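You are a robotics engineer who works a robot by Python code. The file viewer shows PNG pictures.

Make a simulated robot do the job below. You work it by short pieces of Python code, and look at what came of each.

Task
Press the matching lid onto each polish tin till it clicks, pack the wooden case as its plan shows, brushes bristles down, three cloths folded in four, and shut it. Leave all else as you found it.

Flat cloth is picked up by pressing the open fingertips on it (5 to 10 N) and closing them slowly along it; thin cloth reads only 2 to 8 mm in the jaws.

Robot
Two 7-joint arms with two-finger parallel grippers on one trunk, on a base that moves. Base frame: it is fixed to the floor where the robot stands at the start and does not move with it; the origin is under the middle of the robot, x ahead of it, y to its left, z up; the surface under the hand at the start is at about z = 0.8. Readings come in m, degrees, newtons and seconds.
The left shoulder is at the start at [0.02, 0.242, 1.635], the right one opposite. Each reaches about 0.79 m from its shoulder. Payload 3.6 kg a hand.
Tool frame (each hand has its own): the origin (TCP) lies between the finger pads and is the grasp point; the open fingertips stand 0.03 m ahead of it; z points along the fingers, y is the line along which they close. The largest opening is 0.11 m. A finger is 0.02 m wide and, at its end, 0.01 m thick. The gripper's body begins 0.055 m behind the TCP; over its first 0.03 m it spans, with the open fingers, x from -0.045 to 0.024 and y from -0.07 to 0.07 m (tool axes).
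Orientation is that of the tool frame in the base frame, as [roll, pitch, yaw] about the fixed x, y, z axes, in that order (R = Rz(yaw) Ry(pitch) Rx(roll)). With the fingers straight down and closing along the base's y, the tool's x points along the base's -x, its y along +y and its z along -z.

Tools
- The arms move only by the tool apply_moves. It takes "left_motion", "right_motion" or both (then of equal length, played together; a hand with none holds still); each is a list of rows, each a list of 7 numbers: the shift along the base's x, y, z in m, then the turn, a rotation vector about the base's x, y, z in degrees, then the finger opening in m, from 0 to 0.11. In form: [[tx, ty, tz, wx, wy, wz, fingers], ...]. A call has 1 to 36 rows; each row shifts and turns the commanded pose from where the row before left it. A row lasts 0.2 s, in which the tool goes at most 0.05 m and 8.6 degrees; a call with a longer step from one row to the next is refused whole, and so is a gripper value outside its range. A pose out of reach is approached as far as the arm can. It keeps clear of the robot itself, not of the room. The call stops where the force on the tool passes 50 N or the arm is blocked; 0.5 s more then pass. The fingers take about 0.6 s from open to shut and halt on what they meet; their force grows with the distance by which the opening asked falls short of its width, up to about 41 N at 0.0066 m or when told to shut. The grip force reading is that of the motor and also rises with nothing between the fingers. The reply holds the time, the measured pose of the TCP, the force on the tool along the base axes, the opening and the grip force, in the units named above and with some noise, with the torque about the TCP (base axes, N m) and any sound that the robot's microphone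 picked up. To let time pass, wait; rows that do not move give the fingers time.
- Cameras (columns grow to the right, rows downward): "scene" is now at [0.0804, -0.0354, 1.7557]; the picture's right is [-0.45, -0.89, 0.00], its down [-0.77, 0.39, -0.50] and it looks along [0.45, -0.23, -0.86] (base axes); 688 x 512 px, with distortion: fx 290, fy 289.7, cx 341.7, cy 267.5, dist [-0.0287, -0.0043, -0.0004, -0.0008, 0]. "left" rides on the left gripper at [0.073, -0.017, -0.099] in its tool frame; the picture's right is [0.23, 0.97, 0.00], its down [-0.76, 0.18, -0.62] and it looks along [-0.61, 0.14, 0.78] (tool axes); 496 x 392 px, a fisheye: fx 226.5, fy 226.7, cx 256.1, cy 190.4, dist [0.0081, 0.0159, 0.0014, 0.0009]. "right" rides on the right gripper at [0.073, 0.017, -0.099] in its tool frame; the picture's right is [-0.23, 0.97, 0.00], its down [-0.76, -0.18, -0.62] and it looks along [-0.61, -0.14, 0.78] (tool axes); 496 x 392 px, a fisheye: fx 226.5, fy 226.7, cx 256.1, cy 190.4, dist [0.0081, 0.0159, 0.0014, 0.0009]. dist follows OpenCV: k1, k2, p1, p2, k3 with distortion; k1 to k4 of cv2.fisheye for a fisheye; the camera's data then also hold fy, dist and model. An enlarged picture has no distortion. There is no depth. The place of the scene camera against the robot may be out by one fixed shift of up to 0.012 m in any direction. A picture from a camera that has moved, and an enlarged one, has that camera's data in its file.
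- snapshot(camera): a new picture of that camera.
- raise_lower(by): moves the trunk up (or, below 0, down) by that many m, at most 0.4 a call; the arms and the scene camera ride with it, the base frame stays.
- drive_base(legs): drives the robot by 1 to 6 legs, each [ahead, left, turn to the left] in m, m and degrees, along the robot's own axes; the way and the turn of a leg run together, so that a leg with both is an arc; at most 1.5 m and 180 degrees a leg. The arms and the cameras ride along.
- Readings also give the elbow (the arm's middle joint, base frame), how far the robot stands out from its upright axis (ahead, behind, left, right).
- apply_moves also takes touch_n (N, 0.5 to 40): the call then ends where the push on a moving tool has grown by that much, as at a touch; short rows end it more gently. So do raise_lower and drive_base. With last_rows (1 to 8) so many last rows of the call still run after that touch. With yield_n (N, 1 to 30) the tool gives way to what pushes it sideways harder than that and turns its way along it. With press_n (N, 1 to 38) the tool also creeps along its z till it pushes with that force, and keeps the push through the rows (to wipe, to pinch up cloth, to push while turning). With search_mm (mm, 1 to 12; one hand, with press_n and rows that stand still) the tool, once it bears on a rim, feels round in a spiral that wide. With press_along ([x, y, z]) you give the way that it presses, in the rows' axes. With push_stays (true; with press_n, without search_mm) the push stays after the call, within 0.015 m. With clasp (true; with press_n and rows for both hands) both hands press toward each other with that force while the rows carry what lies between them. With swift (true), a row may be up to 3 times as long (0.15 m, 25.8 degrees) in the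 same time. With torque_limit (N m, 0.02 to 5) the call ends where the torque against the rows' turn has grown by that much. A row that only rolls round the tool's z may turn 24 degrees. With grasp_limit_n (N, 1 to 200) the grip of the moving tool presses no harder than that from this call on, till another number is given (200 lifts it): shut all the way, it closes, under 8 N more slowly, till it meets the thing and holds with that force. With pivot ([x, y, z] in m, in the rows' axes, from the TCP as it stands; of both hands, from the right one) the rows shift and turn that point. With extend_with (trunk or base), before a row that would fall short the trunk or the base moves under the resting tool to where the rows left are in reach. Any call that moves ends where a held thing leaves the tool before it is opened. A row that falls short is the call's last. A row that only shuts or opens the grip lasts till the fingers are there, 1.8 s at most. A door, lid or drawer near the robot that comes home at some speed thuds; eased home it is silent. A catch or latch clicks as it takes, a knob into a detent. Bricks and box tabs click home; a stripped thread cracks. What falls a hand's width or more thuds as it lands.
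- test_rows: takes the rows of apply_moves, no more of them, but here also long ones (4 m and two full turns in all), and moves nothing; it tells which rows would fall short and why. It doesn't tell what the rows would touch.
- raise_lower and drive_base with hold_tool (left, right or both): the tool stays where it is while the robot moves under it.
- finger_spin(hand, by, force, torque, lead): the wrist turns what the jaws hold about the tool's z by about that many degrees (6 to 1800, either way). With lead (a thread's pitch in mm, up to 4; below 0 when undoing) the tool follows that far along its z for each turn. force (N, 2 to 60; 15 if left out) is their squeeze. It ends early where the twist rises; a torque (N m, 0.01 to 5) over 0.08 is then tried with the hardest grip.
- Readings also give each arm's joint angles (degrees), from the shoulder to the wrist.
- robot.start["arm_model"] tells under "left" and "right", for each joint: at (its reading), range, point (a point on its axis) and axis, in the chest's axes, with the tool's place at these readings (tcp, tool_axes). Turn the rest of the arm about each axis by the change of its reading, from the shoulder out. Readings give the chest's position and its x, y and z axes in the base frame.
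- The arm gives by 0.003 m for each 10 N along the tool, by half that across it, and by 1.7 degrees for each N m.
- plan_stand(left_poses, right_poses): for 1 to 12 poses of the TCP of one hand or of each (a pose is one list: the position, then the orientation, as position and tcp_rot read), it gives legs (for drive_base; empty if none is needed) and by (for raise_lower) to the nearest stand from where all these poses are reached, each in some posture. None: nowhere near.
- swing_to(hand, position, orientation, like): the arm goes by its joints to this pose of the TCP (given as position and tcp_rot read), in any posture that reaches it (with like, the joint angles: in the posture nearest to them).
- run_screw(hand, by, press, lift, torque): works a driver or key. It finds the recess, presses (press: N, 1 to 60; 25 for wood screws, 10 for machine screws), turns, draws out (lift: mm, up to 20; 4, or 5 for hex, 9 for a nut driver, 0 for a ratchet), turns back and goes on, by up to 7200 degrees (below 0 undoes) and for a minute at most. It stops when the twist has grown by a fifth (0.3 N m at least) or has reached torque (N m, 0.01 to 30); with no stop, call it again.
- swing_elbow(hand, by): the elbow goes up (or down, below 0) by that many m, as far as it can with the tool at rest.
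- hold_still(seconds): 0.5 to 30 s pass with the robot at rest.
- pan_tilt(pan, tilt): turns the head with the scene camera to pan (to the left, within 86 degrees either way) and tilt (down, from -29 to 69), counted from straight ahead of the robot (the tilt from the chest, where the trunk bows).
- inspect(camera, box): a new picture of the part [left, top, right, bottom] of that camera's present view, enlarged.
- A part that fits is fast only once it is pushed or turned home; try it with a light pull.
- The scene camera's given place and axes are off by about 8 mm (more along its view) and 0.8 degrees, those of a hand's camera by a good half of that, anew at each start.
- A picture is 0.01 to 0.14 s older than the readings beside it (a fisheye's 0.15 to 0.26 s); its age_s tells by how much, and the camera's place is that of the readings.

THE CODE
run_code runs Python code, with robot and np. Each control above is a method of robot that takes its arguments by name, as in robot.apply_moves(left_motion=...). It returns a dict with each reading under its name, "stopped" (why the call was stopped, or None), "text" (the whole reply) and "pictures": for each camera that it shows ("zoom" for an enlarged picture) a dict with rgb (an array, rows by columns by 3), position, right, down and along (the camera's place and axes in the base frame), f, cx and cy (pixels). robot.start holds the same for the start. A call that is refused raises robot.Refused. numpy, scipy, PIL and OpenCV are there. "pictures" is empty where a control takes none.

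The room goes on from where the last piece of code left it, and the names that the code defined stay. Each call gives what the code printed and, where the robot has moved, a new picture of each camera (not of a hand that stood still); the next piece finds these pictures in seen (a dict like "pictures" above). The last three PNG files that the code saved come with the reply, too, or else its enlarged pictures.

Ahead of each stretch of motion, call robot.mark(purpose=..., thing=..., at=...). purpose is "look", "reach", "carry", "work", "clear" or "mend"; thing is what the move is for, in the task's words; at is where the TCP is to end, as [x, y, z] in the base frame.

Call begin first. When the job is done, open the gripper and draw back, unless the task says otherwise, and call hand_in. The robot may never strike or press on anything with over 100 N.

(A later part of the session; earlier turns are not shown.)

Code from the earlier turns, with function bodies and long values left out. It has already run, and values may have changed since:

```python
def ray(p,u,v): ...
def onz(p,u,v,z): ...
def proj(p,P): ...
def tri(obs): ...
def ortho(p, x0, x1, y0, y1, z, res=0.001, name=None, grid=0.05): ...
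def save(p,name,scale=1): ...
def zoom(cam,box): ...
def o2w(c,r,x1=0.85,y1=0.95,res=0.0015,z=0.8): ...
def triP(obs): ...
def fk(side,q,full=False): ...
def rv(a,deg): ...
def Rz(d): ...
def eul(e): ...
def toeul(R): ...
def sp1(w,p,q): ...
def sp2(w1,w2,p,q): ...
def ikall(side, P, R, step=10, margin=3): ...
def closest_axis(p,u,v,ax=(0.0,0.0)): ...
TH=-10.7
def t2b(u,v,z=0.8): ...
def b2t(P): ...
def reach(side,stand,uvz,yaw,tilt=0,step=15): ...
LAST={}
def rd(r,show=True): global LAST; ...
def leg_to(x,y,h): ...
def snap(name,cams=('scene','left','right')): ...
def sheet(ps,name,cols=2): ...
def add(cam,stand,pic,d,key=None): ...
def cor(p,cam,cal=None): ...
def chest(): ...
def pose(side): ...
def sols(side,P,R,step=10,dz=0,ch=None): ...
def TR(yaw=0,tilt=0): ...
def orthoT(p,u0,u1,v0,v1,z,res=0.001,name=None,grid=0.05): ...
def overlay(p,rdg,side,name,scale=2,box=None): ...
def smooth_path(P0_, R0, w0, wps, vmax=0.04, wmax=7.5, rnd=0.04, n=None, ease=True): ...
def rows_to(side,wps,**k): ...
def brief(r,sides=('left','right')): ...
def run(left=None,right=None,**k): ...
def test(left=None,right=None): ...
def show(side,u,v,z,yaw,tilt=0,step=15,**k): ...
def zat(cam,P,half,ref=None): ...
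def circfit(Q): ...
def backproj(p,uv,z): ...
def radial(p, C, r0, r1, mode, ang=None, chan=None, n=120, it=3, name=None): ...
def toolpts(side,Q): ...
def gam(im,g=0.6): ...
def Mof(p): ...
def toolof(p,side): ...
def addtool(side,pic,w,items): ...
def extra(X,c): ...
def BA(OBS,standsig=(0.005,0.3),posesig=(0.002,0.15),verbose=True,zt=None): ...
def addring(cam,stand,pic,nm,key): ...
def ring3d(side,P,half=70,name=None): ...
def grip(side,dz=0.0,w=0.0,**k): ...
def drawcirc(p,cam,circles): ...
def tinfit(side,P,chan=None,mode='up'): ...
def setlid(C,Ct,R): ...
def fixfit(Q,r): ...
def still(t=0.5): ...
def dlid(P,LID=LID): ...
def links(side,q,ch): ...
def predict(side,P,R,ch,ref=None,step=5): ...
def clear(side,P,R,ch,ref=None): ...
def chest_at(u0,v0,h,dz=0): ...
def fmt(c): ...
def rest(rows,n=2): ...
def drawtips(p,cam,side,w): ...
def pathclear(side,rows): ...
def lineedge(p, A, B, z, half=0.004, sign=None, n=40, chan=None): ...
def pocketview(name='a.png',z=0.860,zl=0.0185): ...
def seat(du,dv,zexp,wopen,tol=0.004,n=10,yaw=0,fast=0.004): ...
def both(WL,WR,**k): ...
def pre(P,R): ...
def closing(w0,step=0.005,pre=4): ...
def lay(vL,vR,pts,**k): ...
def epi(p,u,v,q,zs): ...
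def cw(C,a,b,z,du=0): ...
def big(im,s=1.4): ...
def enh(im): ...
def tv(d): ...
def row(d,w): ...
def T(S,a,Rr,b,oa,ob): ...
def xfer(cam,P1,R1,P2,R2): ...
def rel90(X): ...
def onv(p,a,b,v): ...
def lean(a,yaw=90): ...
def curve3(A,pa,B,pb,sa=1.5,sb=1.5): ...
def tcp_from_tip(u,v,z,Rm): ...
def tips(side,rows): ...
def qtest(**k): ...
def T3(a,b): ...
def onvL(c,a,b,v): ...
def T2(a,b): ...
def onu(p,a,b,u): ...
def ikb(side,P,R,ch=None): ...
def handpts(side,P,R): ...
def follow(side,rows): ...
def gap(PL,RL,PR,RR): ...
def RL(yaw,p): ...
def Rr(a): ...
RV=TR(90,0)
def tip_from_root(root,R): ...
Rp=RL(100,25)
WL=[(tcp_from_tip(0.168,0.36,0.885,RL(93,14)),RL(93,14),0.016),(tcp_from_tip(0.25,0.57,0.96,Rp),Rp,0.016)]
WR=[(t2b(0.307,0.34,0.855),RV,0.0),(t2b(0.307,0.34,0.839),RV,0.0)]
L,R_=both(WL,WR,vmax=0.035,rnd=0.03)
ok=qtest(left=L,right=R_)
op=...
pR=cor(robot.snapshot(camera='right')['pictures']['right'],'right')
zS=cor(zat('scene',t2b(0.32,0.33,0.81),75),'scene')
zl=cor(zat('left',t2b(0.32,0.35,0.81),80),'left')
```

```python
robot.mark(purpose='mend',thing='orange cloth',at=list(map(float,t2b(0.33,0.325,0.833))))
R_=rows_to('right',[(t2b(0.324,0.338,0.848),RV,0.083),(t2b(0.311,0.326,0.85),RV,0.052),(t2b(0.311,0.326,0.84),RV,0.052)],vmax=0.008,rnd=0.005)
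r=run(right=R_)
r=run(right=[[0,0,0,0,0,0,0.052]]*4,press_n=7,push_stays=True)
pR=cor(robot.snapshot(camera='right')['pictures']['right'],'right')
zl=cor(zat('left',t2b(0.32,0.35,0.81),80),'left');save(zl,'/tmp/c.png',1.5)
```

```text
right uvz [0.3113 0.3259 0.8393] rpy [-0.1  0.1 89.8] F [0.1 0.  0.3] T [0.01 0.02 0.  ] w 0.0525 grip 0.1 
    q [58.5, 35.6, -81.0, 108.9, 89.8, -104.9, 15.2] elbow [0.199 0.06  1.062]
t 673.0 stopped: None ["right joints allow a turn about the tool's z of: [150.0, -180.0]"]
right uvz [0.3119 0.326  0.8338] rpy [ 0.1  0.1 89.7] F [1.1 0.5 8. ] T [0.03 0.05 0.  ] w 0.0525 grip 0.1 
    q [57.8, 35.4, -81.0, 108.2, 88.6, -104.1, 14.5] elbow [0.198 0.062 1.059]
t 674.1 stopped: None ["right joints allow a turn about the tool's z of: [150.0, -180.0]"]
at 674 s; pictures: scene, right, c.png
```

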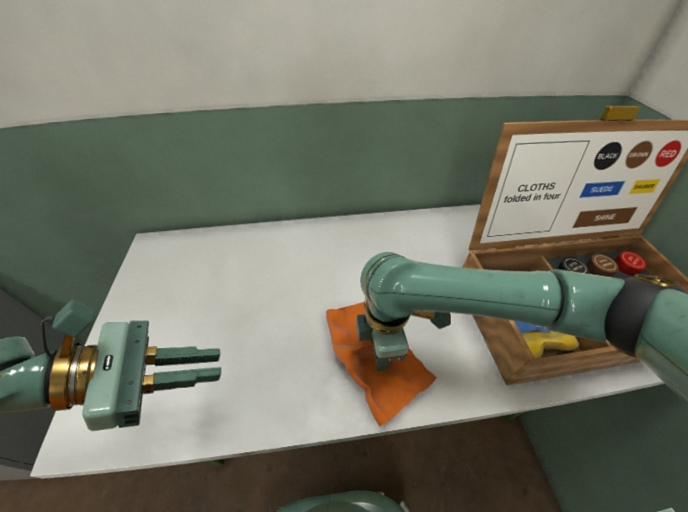

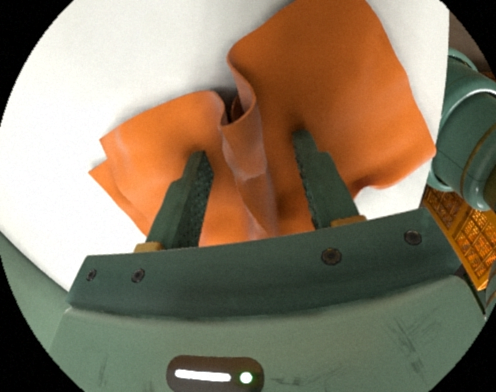

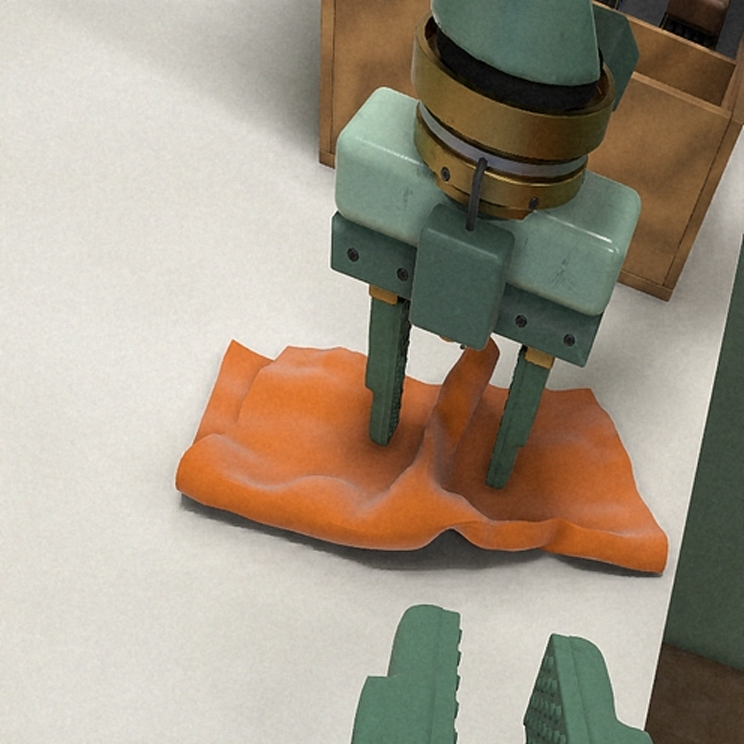

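```python
op=[[0,0,0,0,0,0,0.052]]+[row([0.0022,0,0],w) for w in (0.058,0.064,0.070,0.076,0.082,0.088,0.094,0.100,0.106)]+[[0,0,0,0,0,0,0.106]]
r=run(right=op,press_n=7)
pR=cor(robot.snapshot(camera='right')['pictures']['right'],'right')
a=orthoT(pR,0.15,0.50,0.20,0.46,0.805,0.0005,'/tmp/a.png',0.05)
zS=cor(zat('scene',t2b(0.32,0.33,0.81),80),'scene');b=orthoT(zS,0.15,0.50,0.20,0.46,0.805,0.0005,'/tmp/b.png',0.05)
zl=cor(zat('left',t2b(0.32,0.35,0.81),85),'left');save(zl,'/tmp/c.png',1.5)
```

```text
right uvz [0.3309 0.3266 0.834 ] rpy [-0.1  0.1 89.7] F [-1.7  0.6  7. ] T [ 0.05 -0.04  0.01] w 0.1056 grip 0.0 
    q [58.8, 33.9, -80.2, 104.0, 89.7, -103.6, 11.4] elbow [0.204 0.068 1.061]
t 676.7 stopped: None ["right joints allow a turn about the tool's z of: [160.0, -180.0]"]
at 677 s; pictures: scene, right, a.png, b.png, c.png
```

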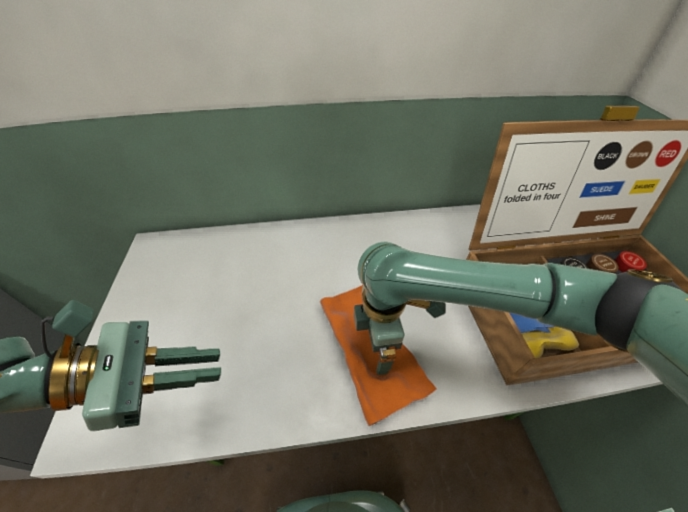

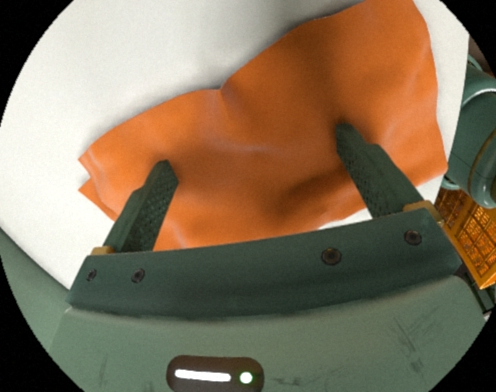

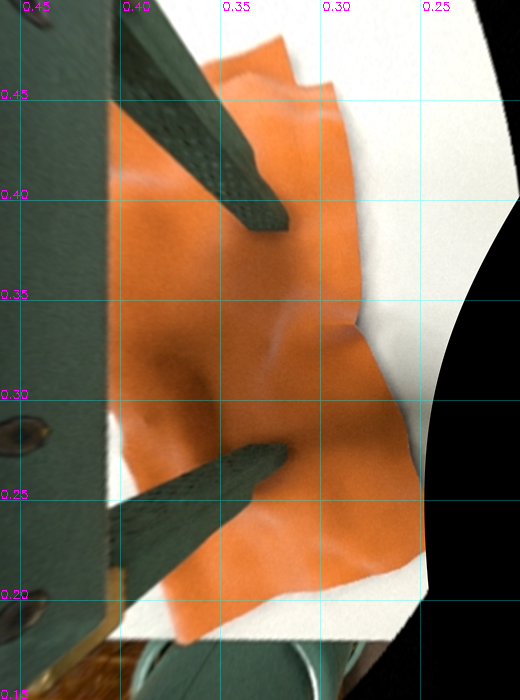

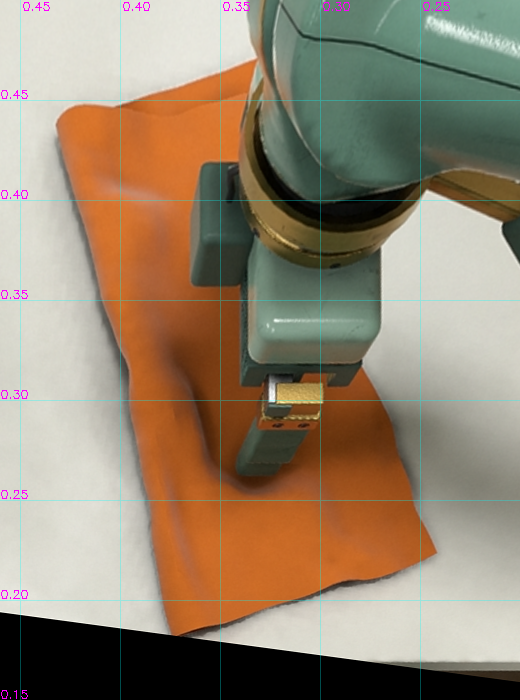

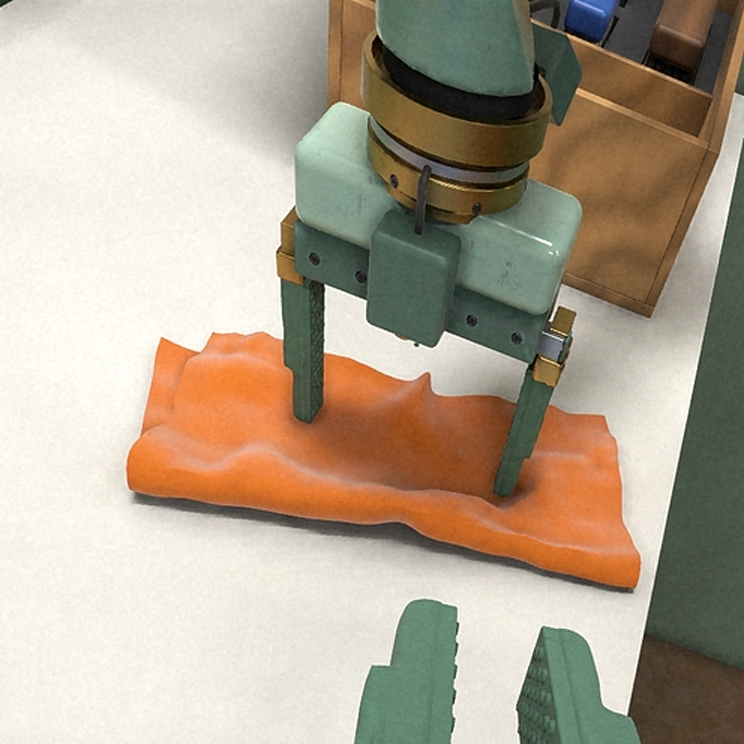

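```python
R3=TR(103,0)
robot.mark(purpose='reach',thing='orange cloth',at=list(map(float,t2b(0.331,0.346,0.842))))
R_=rows_to('right',[(t2b(0.331,0.328,0.858),RV,0.104),(t2b(0.331,0.346,0.872),R3,0.07)],vmax=0.012,wmax=5,rnd=0.01)
r=run(right=rest(R_,1))
pR=cor(robot.snapshot(camera='right')['pictures']['right'],'right')
a=orthoT(pR,0.15,0.50,0.20,0.46,0.805,0.0005,'/tmp/a.png',0.05)
zS=cor(zat('scene',t2b(0.32,0.33,0.81),80),'scene');b=orthoT(zS,0.15,0.50,0.20,0.46,0.805,0.0005,'/tmp/b.png',0.05)
zl=cor(zat('left',t2b(0.32,0.35,0.81),85),'left');c=orthoT(zl,0.15,0.50,0.20,0.46,0.808,0.0005,'/tmp/c.png',0.05)
```

```text
right uvz [0.3318 0.3453 0.87  ] rpy [  0.1  -0.2 103.1] F [-0.1 -0.2  0.1] T [ 0.04 -0.01  0.  ] w 0.07 grip 0.0 
    q [63.7, 31.9, -80.8, 106.8, 95.8, -108.9, 4.8] elbow [0.221 0.078 1.077]
t 678.1 stopped: None ["right joints allow a turn about the tool's z of: [170.0, -180.0]"]
at 678 s; pictures: scene, right, a.png, b.png, c.png
```

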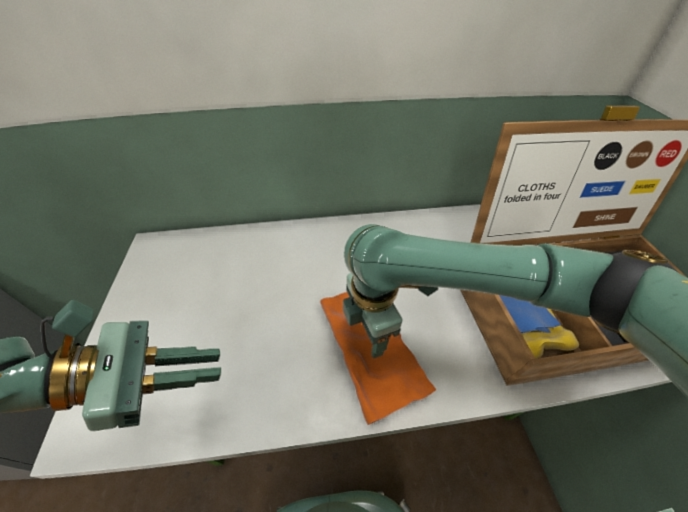

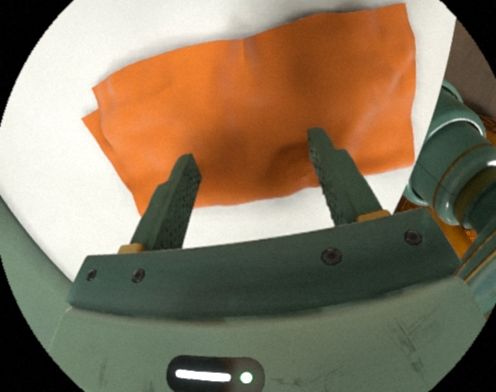

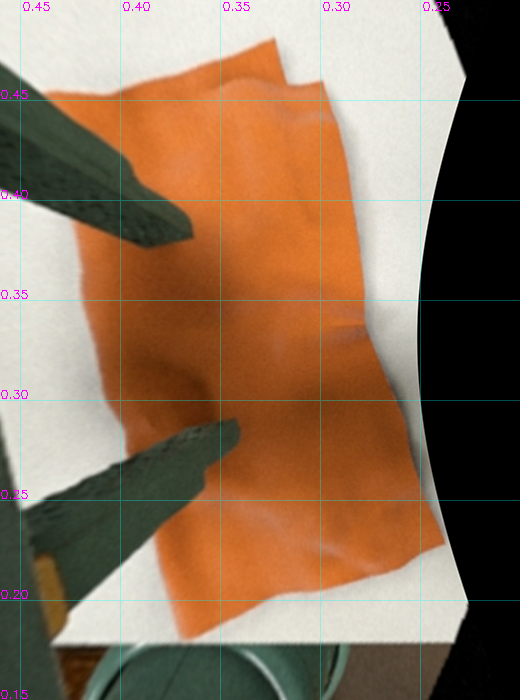

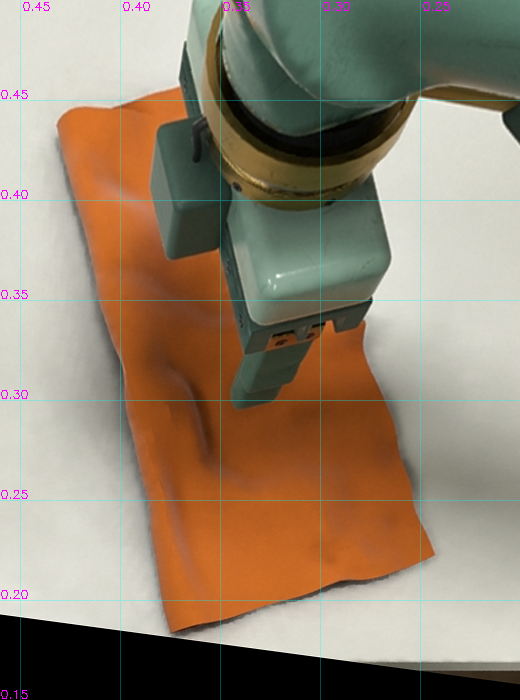

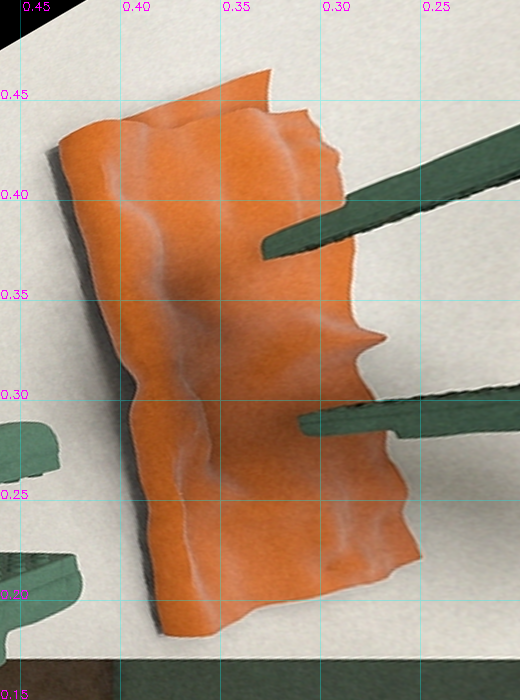

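```python
R_=rows_to('right',[(t2b(0.331,0.346,0.839),R3,0.07)],vmax=0.012)
r=run(right=R_)
robot.mark(purpose='work',thing='orange cloth',at=list(map(float,t2b(0.331,0.346,0.833))))
st=[[0,0,0,0,0,0,float(w)] for w in (0.07,0.07,0.07,0.07,0.07,0.065,0.06,0.055,0.05,0.045,0.04,0.035,0.03,0.025)]
r=run(right=st,press_n=11,push_stays=True)
pR=cor(robot.snapshot(camera='right')['pictures']['right'],'right')
a=orthoT(pR,0.15,0.50,0.20,0.46,0.805,0.0005,'/tmp/a.png',0.05)
zS=cor(zat('scene',t2b(0.32,0.33,0.81),80),'scene');b=orthoT(zS,0.15,0.50,0.20,0.46,0.805,0.0005,'/tmp/b.png',0.05)
zl=cor(zat('left',t2b(0.32,0.35,0.81),85),'left');save(zl,'/tmp/c.png',1.5)
```

```text
right uvz [0.3307 0.3458 0.8383] rpy [  0.1  -0.2 103. ] F [ 0.  -0.1  0.3] T [ 0.02  0.   -0.01] w 0.07 grip 0.0 
    q [60.0, 30.9, -81.2, 103.4, 90.3, -105.2, 1.3] elbow [0.213 0.083 1.061]
t 679.5 stopped: None ["right joints allow a turn about the tool's z of: [170.0, -170.0]"]
right uvz [0.3312 0.3467 0.8337] rpy [  0.1   0.2 103.1] F [-0.7  0.1 11.4] T [ 0.01  0.08 -0.01] w 0.0238 grip 1.2 
    q [59.4, 30.7, -80.9, 102.4, 89.7, -104.2, 0.0] elbow [0.212 0.084 1.058]
t 684.3 stopped: None ["right joints allow a turn about the tool's z of: [170.0, -170.0]"]
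at 684 s; pictures: scene, right, a.png, b.png, c.png
```

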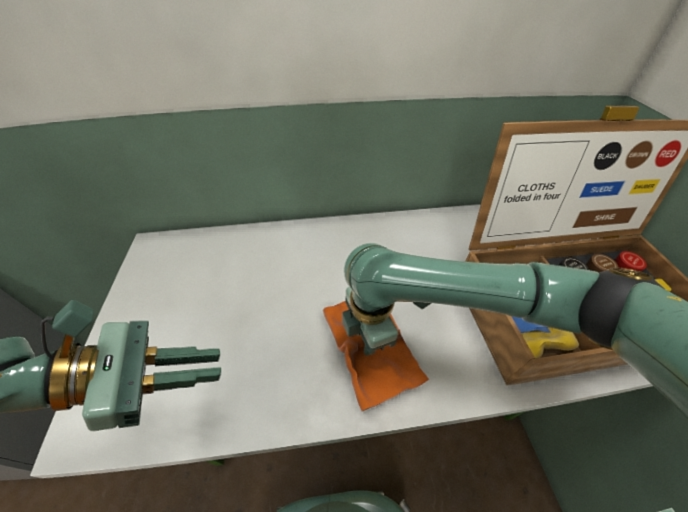

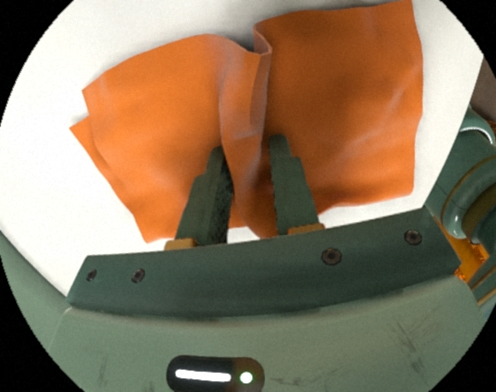

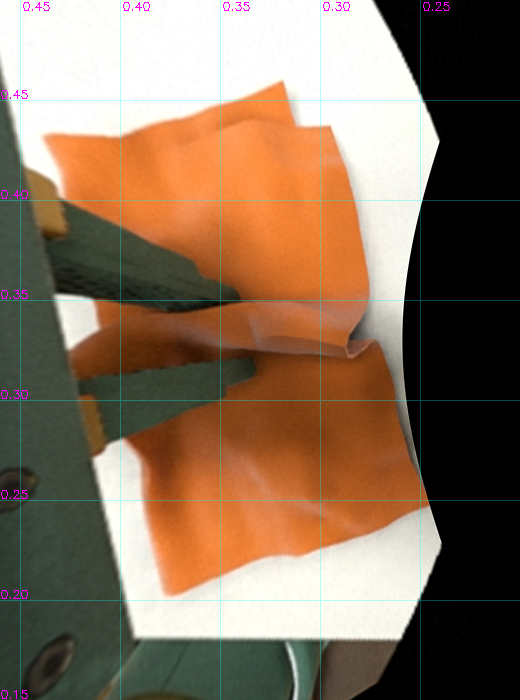

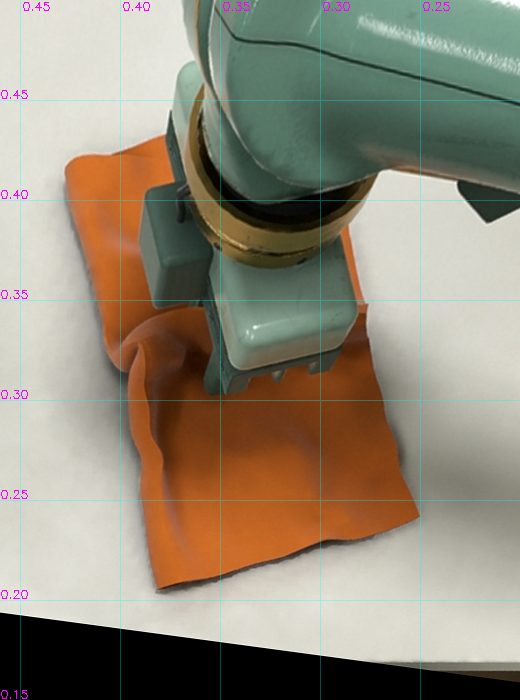

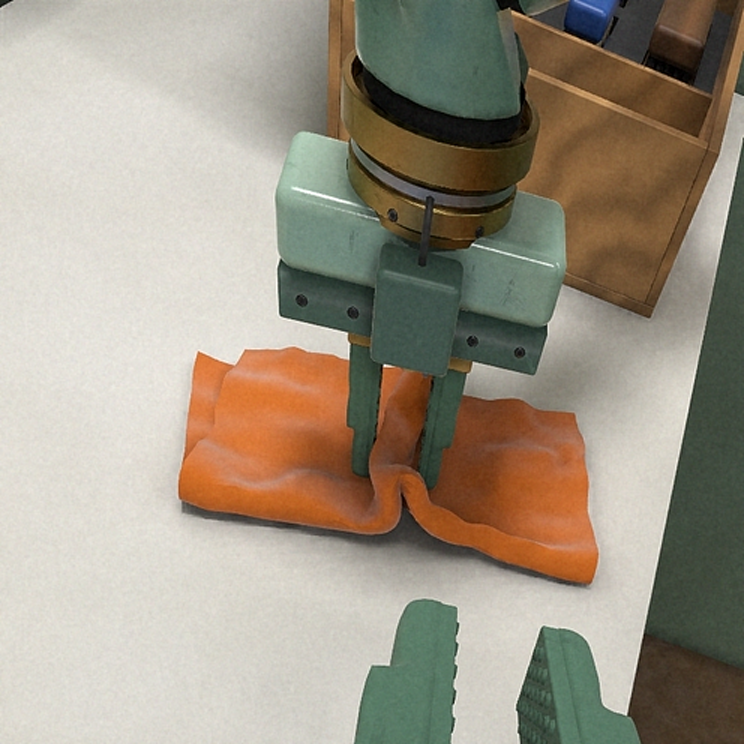

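```python
st=[[0,0,0,0,0,0,float(w)] for w in (0.02,0.016,0.012,0.0,0.0)]
r=run(right=st,press_n=8)
zl=cor(zat('left',t2b(0.32,0.35,0.81),85),'left');save(zl,'/tmp/c.png',1.5)
w0=LAST['right_width']
if w0<0.0066:
    robot.mark(purpose='work',thing='orange cloth',at=list(map(float,t2b(0.331,0.346,0.985))))
    R_=rows_to('right',[(t2b(0.331,0.346,0.85),None,0.0)],vmax=0.005)
    r=run(right=R_)
z=zoom('right',[150,10,350,210]);save(z,'/tmp/z.png')
```

```text
right uvz [0.331  0.3464 0.8338] rpy [  0.1   0.2 103. ] F [-1.1 -1.2  9.3] T [-0.01  0.08  0.  ] w 0.004 grip 16.4 
    q [59.4, 30.7, -81.0, 102.5, 89.6, -104.2, 0.1] elbow [0.212 0.084 1.058]
t 690.9 stopped: None ["right joints allow a turn about the tool's z of: [170.0, -170.0]"]
right uvz [0.3312 0.3455 0.8469] rpy [  0.1   0.1 103. ] F [0.3 0.1 0.1] T [ 0.    0.05 -0.02] w 0.004 grip 15.4 
    q [61.0, 31.4, -81.0, 104.3, 91.8, -105.7, 1.8] elbow [0.216 0.08  1.065]
t 692.3 stopped: None ["right joints allow a turn about the tool's z of: [170.0, -170.0]"]
at 692 s; pictures: scene, right, c.png, z.png
```

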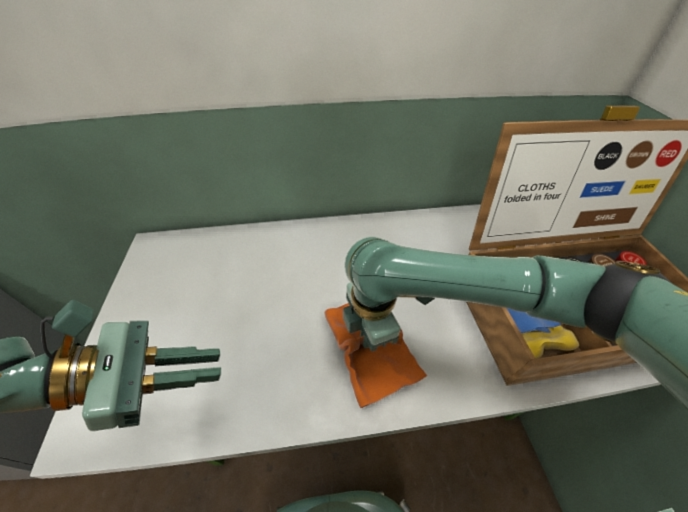

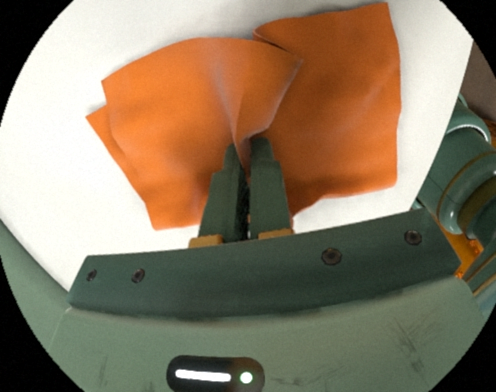

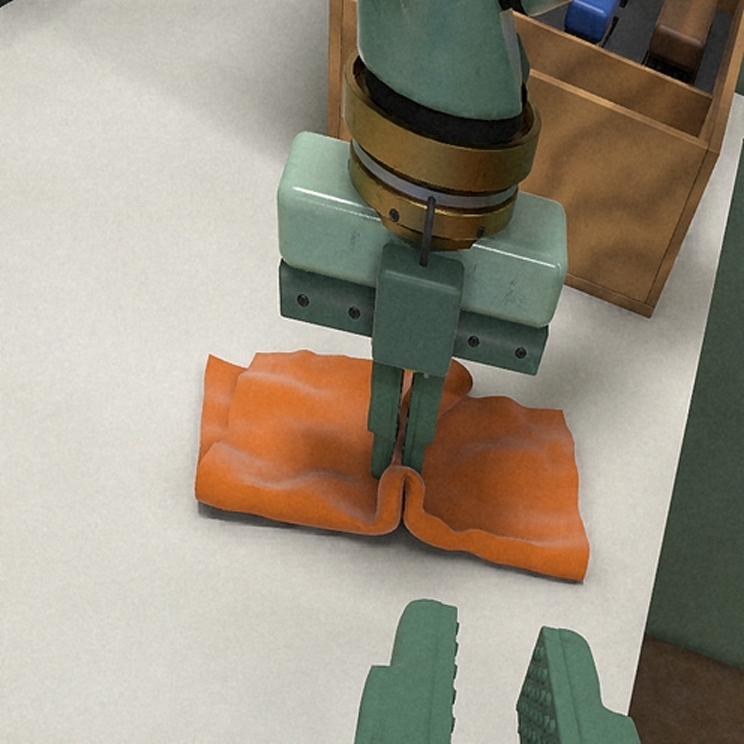

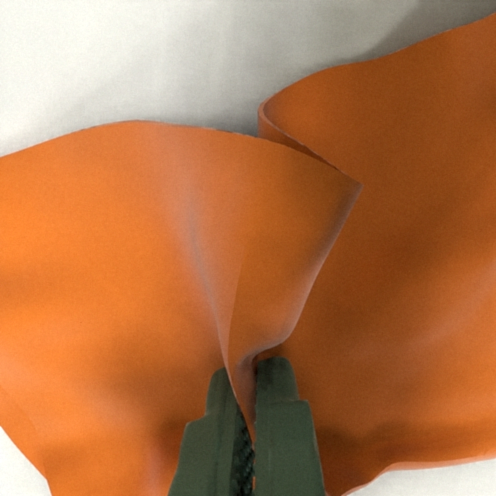

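```python
R_=rows_to('right',[(t2b(0.331,0.346,0.985),None,0.0)],vmax=0.012)
r=run(right=rest(R_,2),grasp_limit_n=200)
zr=cor(zoom('right',[130,0,370,240]),'right');save(zr,'/tmp/z.png',1.3)
zS=cor(zat('scene',t2b(0.331,0.346,0.90),65),'scene');save(zS,'/tmp/a.png')
zl=cor(zat('left',t2b(0.331,0.37,0.90),75),'left');save(zl,'/tmp/c.png',1.3)
```

```text
right uvz [0.3306 0.3457 0.9859] rpy [  0.    0.3 103.1] F [ 0.2  0.  -0.1] T [ 0.01  0.03 -0.01] w 0.004 grip 15.4 
    q [80.1, 34.0, -80.3, 114.9, 117.5, -117.8, 15.8] elbow [0.249 0.068 1.152]
t 695.3 stopped: None ["right joints allow a turn about the tool's z of: [170.0, -210.0]"]
at 696 s; pictures: scene, right, z.png, a.png, c.png
```

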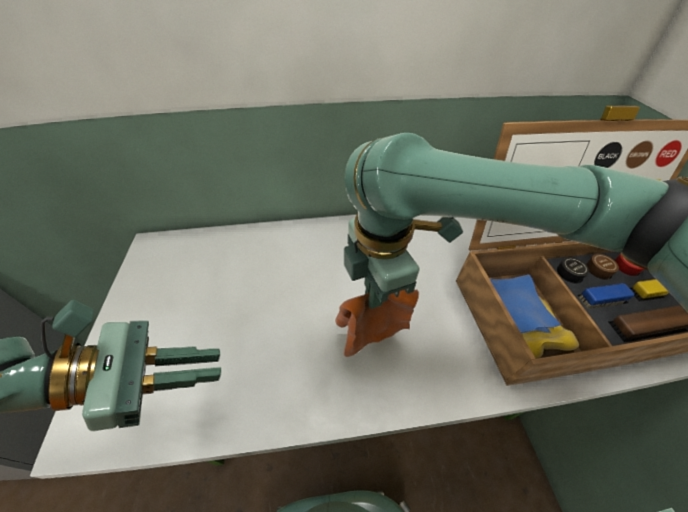

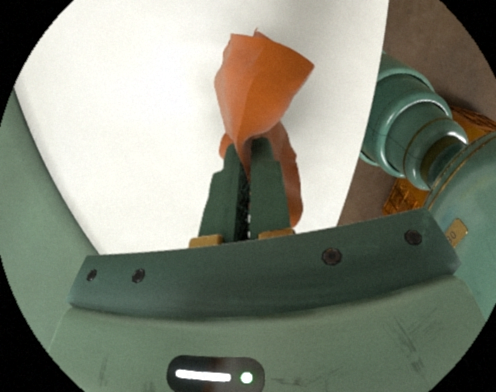

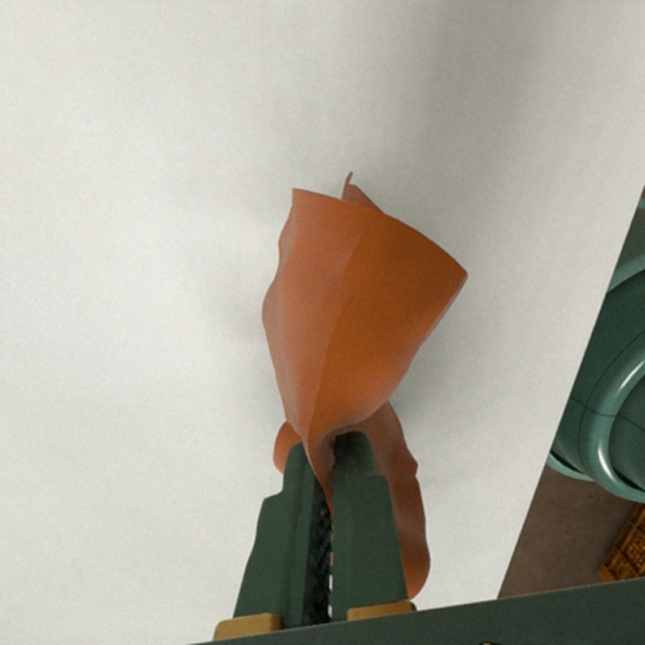

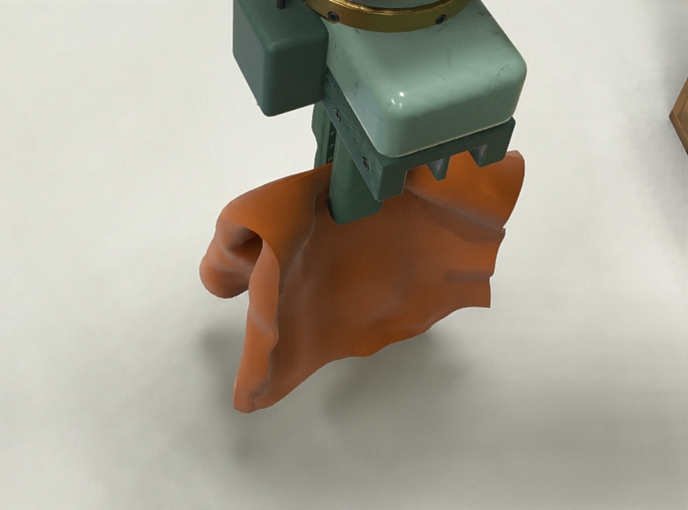

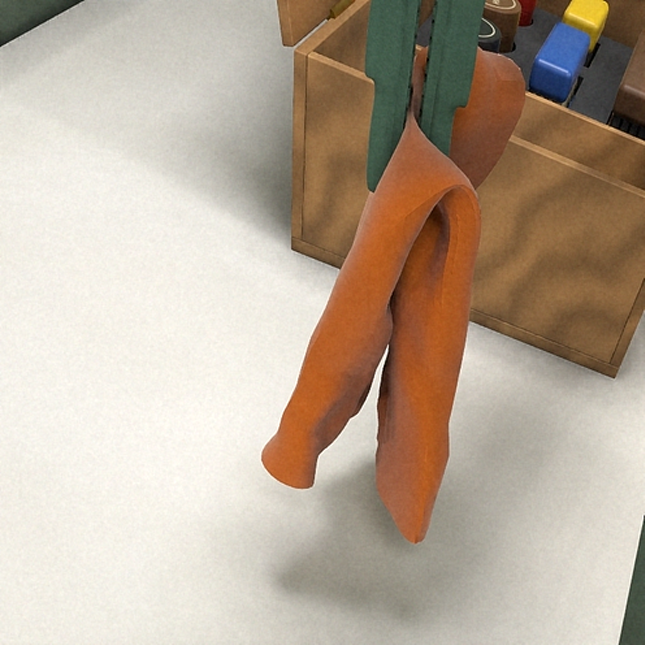

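```python
k=1/1.3
Pn,Rn=pose('right')
def relq(X): 
    q=Rn.T@(X-Pn); return (Rz(-TH)@(TR(90,0)@q)).round(3)
for n,obs in [('near crease',[(zS,243,411),(zl,417*k,541*k)]),('far crease',[(zS,222,297),(zl,295*k,488*k)]),('kink',[(zS,250,228),(zl,445*k,192*k)]),('near free',[(zS,490,307),(zr,350*k,173*k)]),('ridge end',[(zS,520,155),(zr,466*k,274*k)])]:
    X,res=tri(obs);print(n,b2t(X).round(3),'rel at yaw 90',relq(X),res.round(4))
for zz in (0.86,0.9,0.95): print(relq(onz(zr,294*k,189*k,zz)))
```

```text
near crease [0.286 0.396 0.849] rel at yaw 90 [-0.032  0.058 -0.137] [0.0006 0.0006]
far crease [0.343 0.398 0.854] rel at yaw 90 [ 0.024  0.047 -0.132] [0.0007 0.0007]
kink [0.302 0.393 0.974] rel at yaw 90 [-0.017  0.052 -0.012] [0.0012 0.0012]
near free [0.325 0.269 0.844] rel at yaw 90 [-0.022 -0.074 -0.142] [0.0003 0.0003]
ridge end [0.308 0.289 0.994] rel at yaw 90 [-0.035 -0.05   0.009] [0.0021 0.0021]
[ 0.001 -0.074 -0.126]
[-0.003 -0.073 -0.086]
[-0.007 -0.071 -0.036]
at 696 s; pictures: none, as the robot has not moved
```

```python
robot.mark(purpose='carry',thing='orange cloth',at=list(map(float,t2b(0.285,0.022,0.882))))
R_=rows_to('right',[(t2b(0.35,0.27,1.055),TR(95,0),0.0),(t2b(0.385,0.13,1.066),lean(6),0.0),(t2b(0.398,0.022,1.062),lean(10),0.0),(t2b(0.402,0.022,1.0),lean(10),0.0)],vmax=0.022,wmax=5,rnd=0.025)
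ok=qtest(right=R_);print(len(R_),ok);print(pathclear('right',R_))
```

```text
21 (True, 'TEST: every row is in reach\n')
min clear lid/back/right [0.04 0.28 0.23] rows [20 20 17] unreach 0
[[0.191 0.336 0.368]
 [0.182 0.332 0.356]
 [0.173 0.328 0.344]
 [0.165 0.325 0.333]
 [0.159 0.321 0.322]
 [0.151 0.317 0.315]
 [0.135 0.313 0.301]
 [0.117 0.309 0.289]
 [0.099 0.305 0.283]
 [0.084 0.301 0.273]
 [0.072 0.298 0.264]
 [0.065 0.294 0.261]
 [0.063 0.292 0.253]
 [0.061 0.29  0.246]
 [0.06  0.288 0.239]
 [0.058 0.286 0.234]
 [0.056 0.285 0.235]
 [0.052 0.283 0.23 ]
 [0.046 0.282 0.231]
 [0.042 0.281 0.232]
 [0.04  0.28  0.232]]
at 696 s; pictures: scene
```

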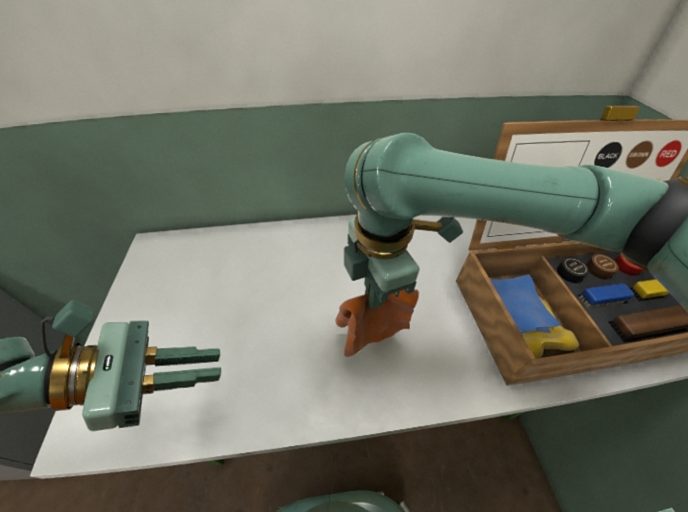

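```python
r=run(right=rest(R_,1))
zS=cor(zat('scene',t2b(0.38,0.02,0.90),60),'scene');save(zS,'/tmp/a.png',1.4)
zr=cor(zoom('right',[90,0,410,320]),'right');save(zr,'/tmp/z.png',1.4)
```

```text
right uvz [0.4028 0.0219 0.9992] rpy [10.  -0.1 89.8] F [ 0.  -0.2 -0.3] T [0.03 0.02 0.02] w 0.004 grip 15.4 
    q [71.1, 72.8, -65.7, 99.0, 108.5, -98.4, -34.8] elbow [ 0.095 -0.072  1.185]
t 701.0 stopped: None ["right joints allow a turn about the tool's z of: [210.0, -140.0]"]
at 701 s; pictures: scene, right, a.png, z.png
```

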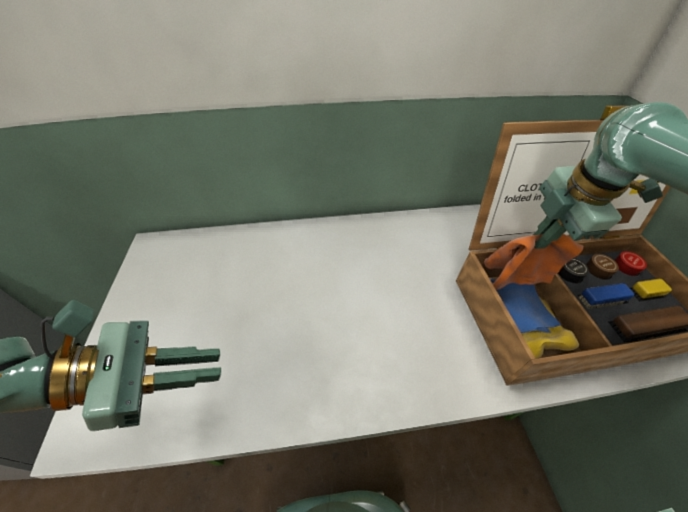

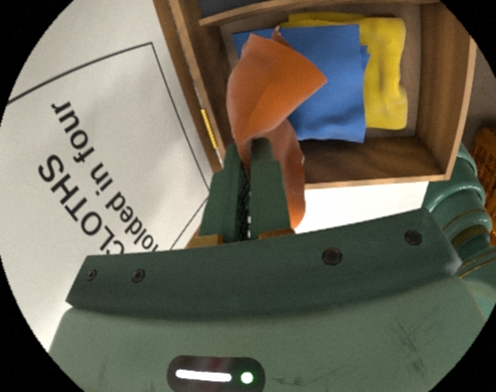

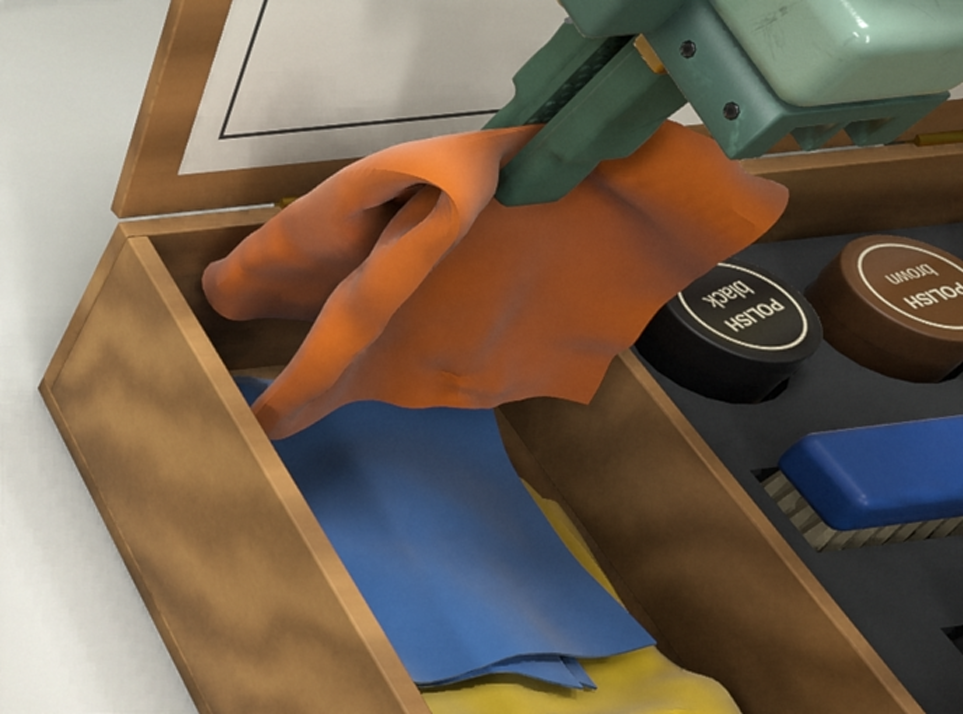

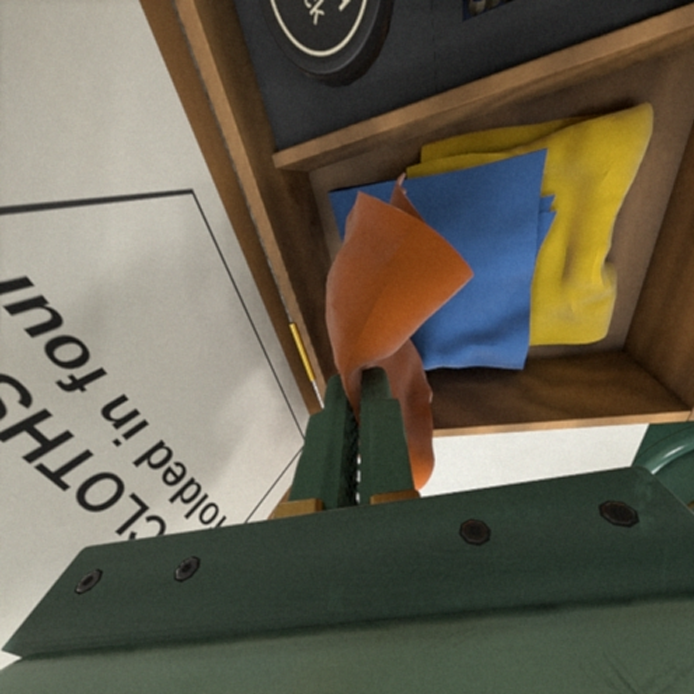

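```python
k=1/1.4
X,res=tri([(zS,588*k,403*k),(zr,403*k,175*k)]);print(b2t(X).round(3),res)
R_=rows_to('right',[(t2b(0.408,0.022,0.982),lean(10),0.0),(t2b(0.385,0.022,0.966),lean(10),0.0),(t2b(0.347,0.022,0.951),lean(10),0.0),(t2b(0.312,0.022,0.924),lean(7),0.0),(t2b(0.291,0.022,0.896),lean(2),0.0),(t2b(0.284,0.022,0.884),lean(0),0.0)],vmax=0.012,wmax=5,rnd=0.012)
ok=qtest(right=R_);print(len(R_),ok);_=pathclear('right',R_)
if ok[0]:
    r=run(right=R_)
    zS=cor(zat('scene',t2b(0.33,0.02,0.86),60),'scene');save(zS,'/tmp/a.png',1.4)
    zr=cor(zoom('right',[50,0,370,320]),'right');save(zr,'/tmp/z.png',1.4)
```

```text
[ 0.385 -0.051  0.857] [0.0019 0.0019]
17 (True, 'TEST: every row is in reach\n')
min clear lid/back/right [0.033 0.277 0.211] rows [ 1  1 11] unreach 0
right uvz [0.2828 0.0221 0.8841] rpy [ 0.3 -0.1 90. ] F [ 0.2 -0.1  0.2] T [0.03 0.02 0.01] w 0.004 grip 15.2 
    q [53.6, 82.9, -72.5, 111.3, 98.3, -81.0, -36.3] elbow [ 0.038 -0.088  1.186]
t 704.9 stopped: None ["right joints allow a turn about the tool's z of: [200.0, -130.0]"]
at 705 s; pictures: scene, right, a.png, z.png
```

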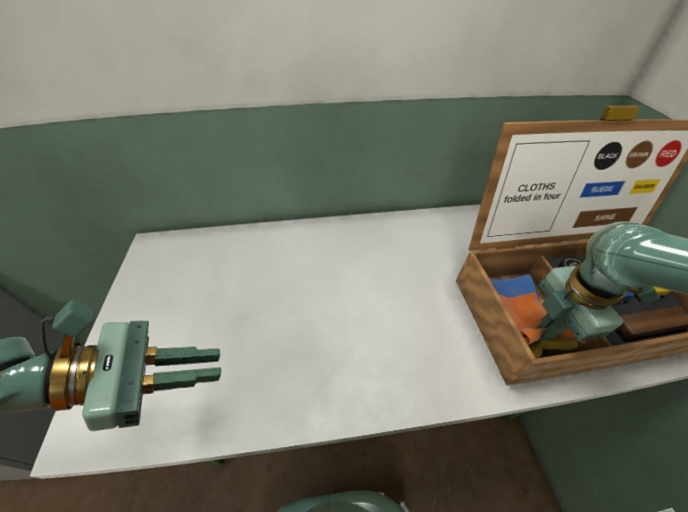

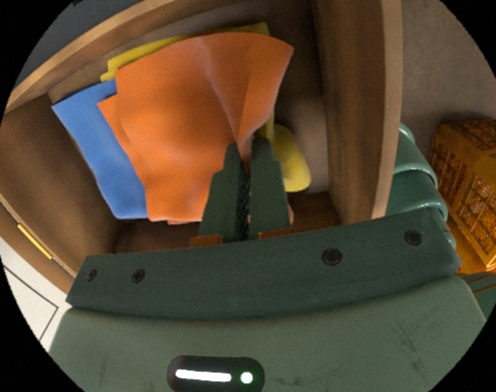

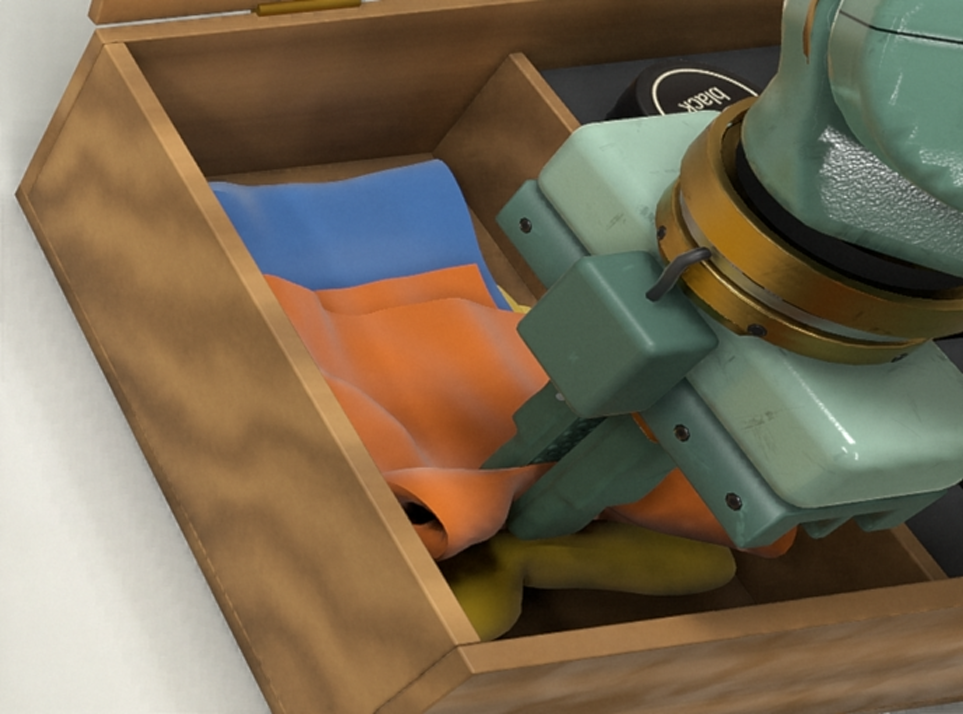

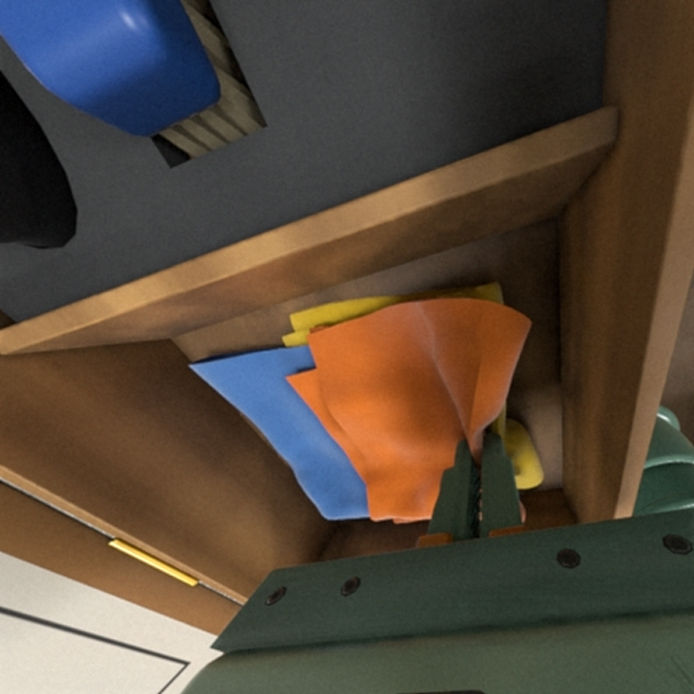

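```python
z1=zoom('right',[85,15,265,135]);z2=zoom('right',[120,170,230,250]);z3=zoom('scene',[495,285,560,350])
save(gam(z1['rgb'],0.8),'/tmp/a.png',1.8);save(gam(z2['rgb'],0.8),'/tmp/b.png',1.5);save(gam(z3['rgb'],0.8),'/tmp/c.png',1.2)
```

```text
at 705 s; pictures: a.png, b.png, c.png
```

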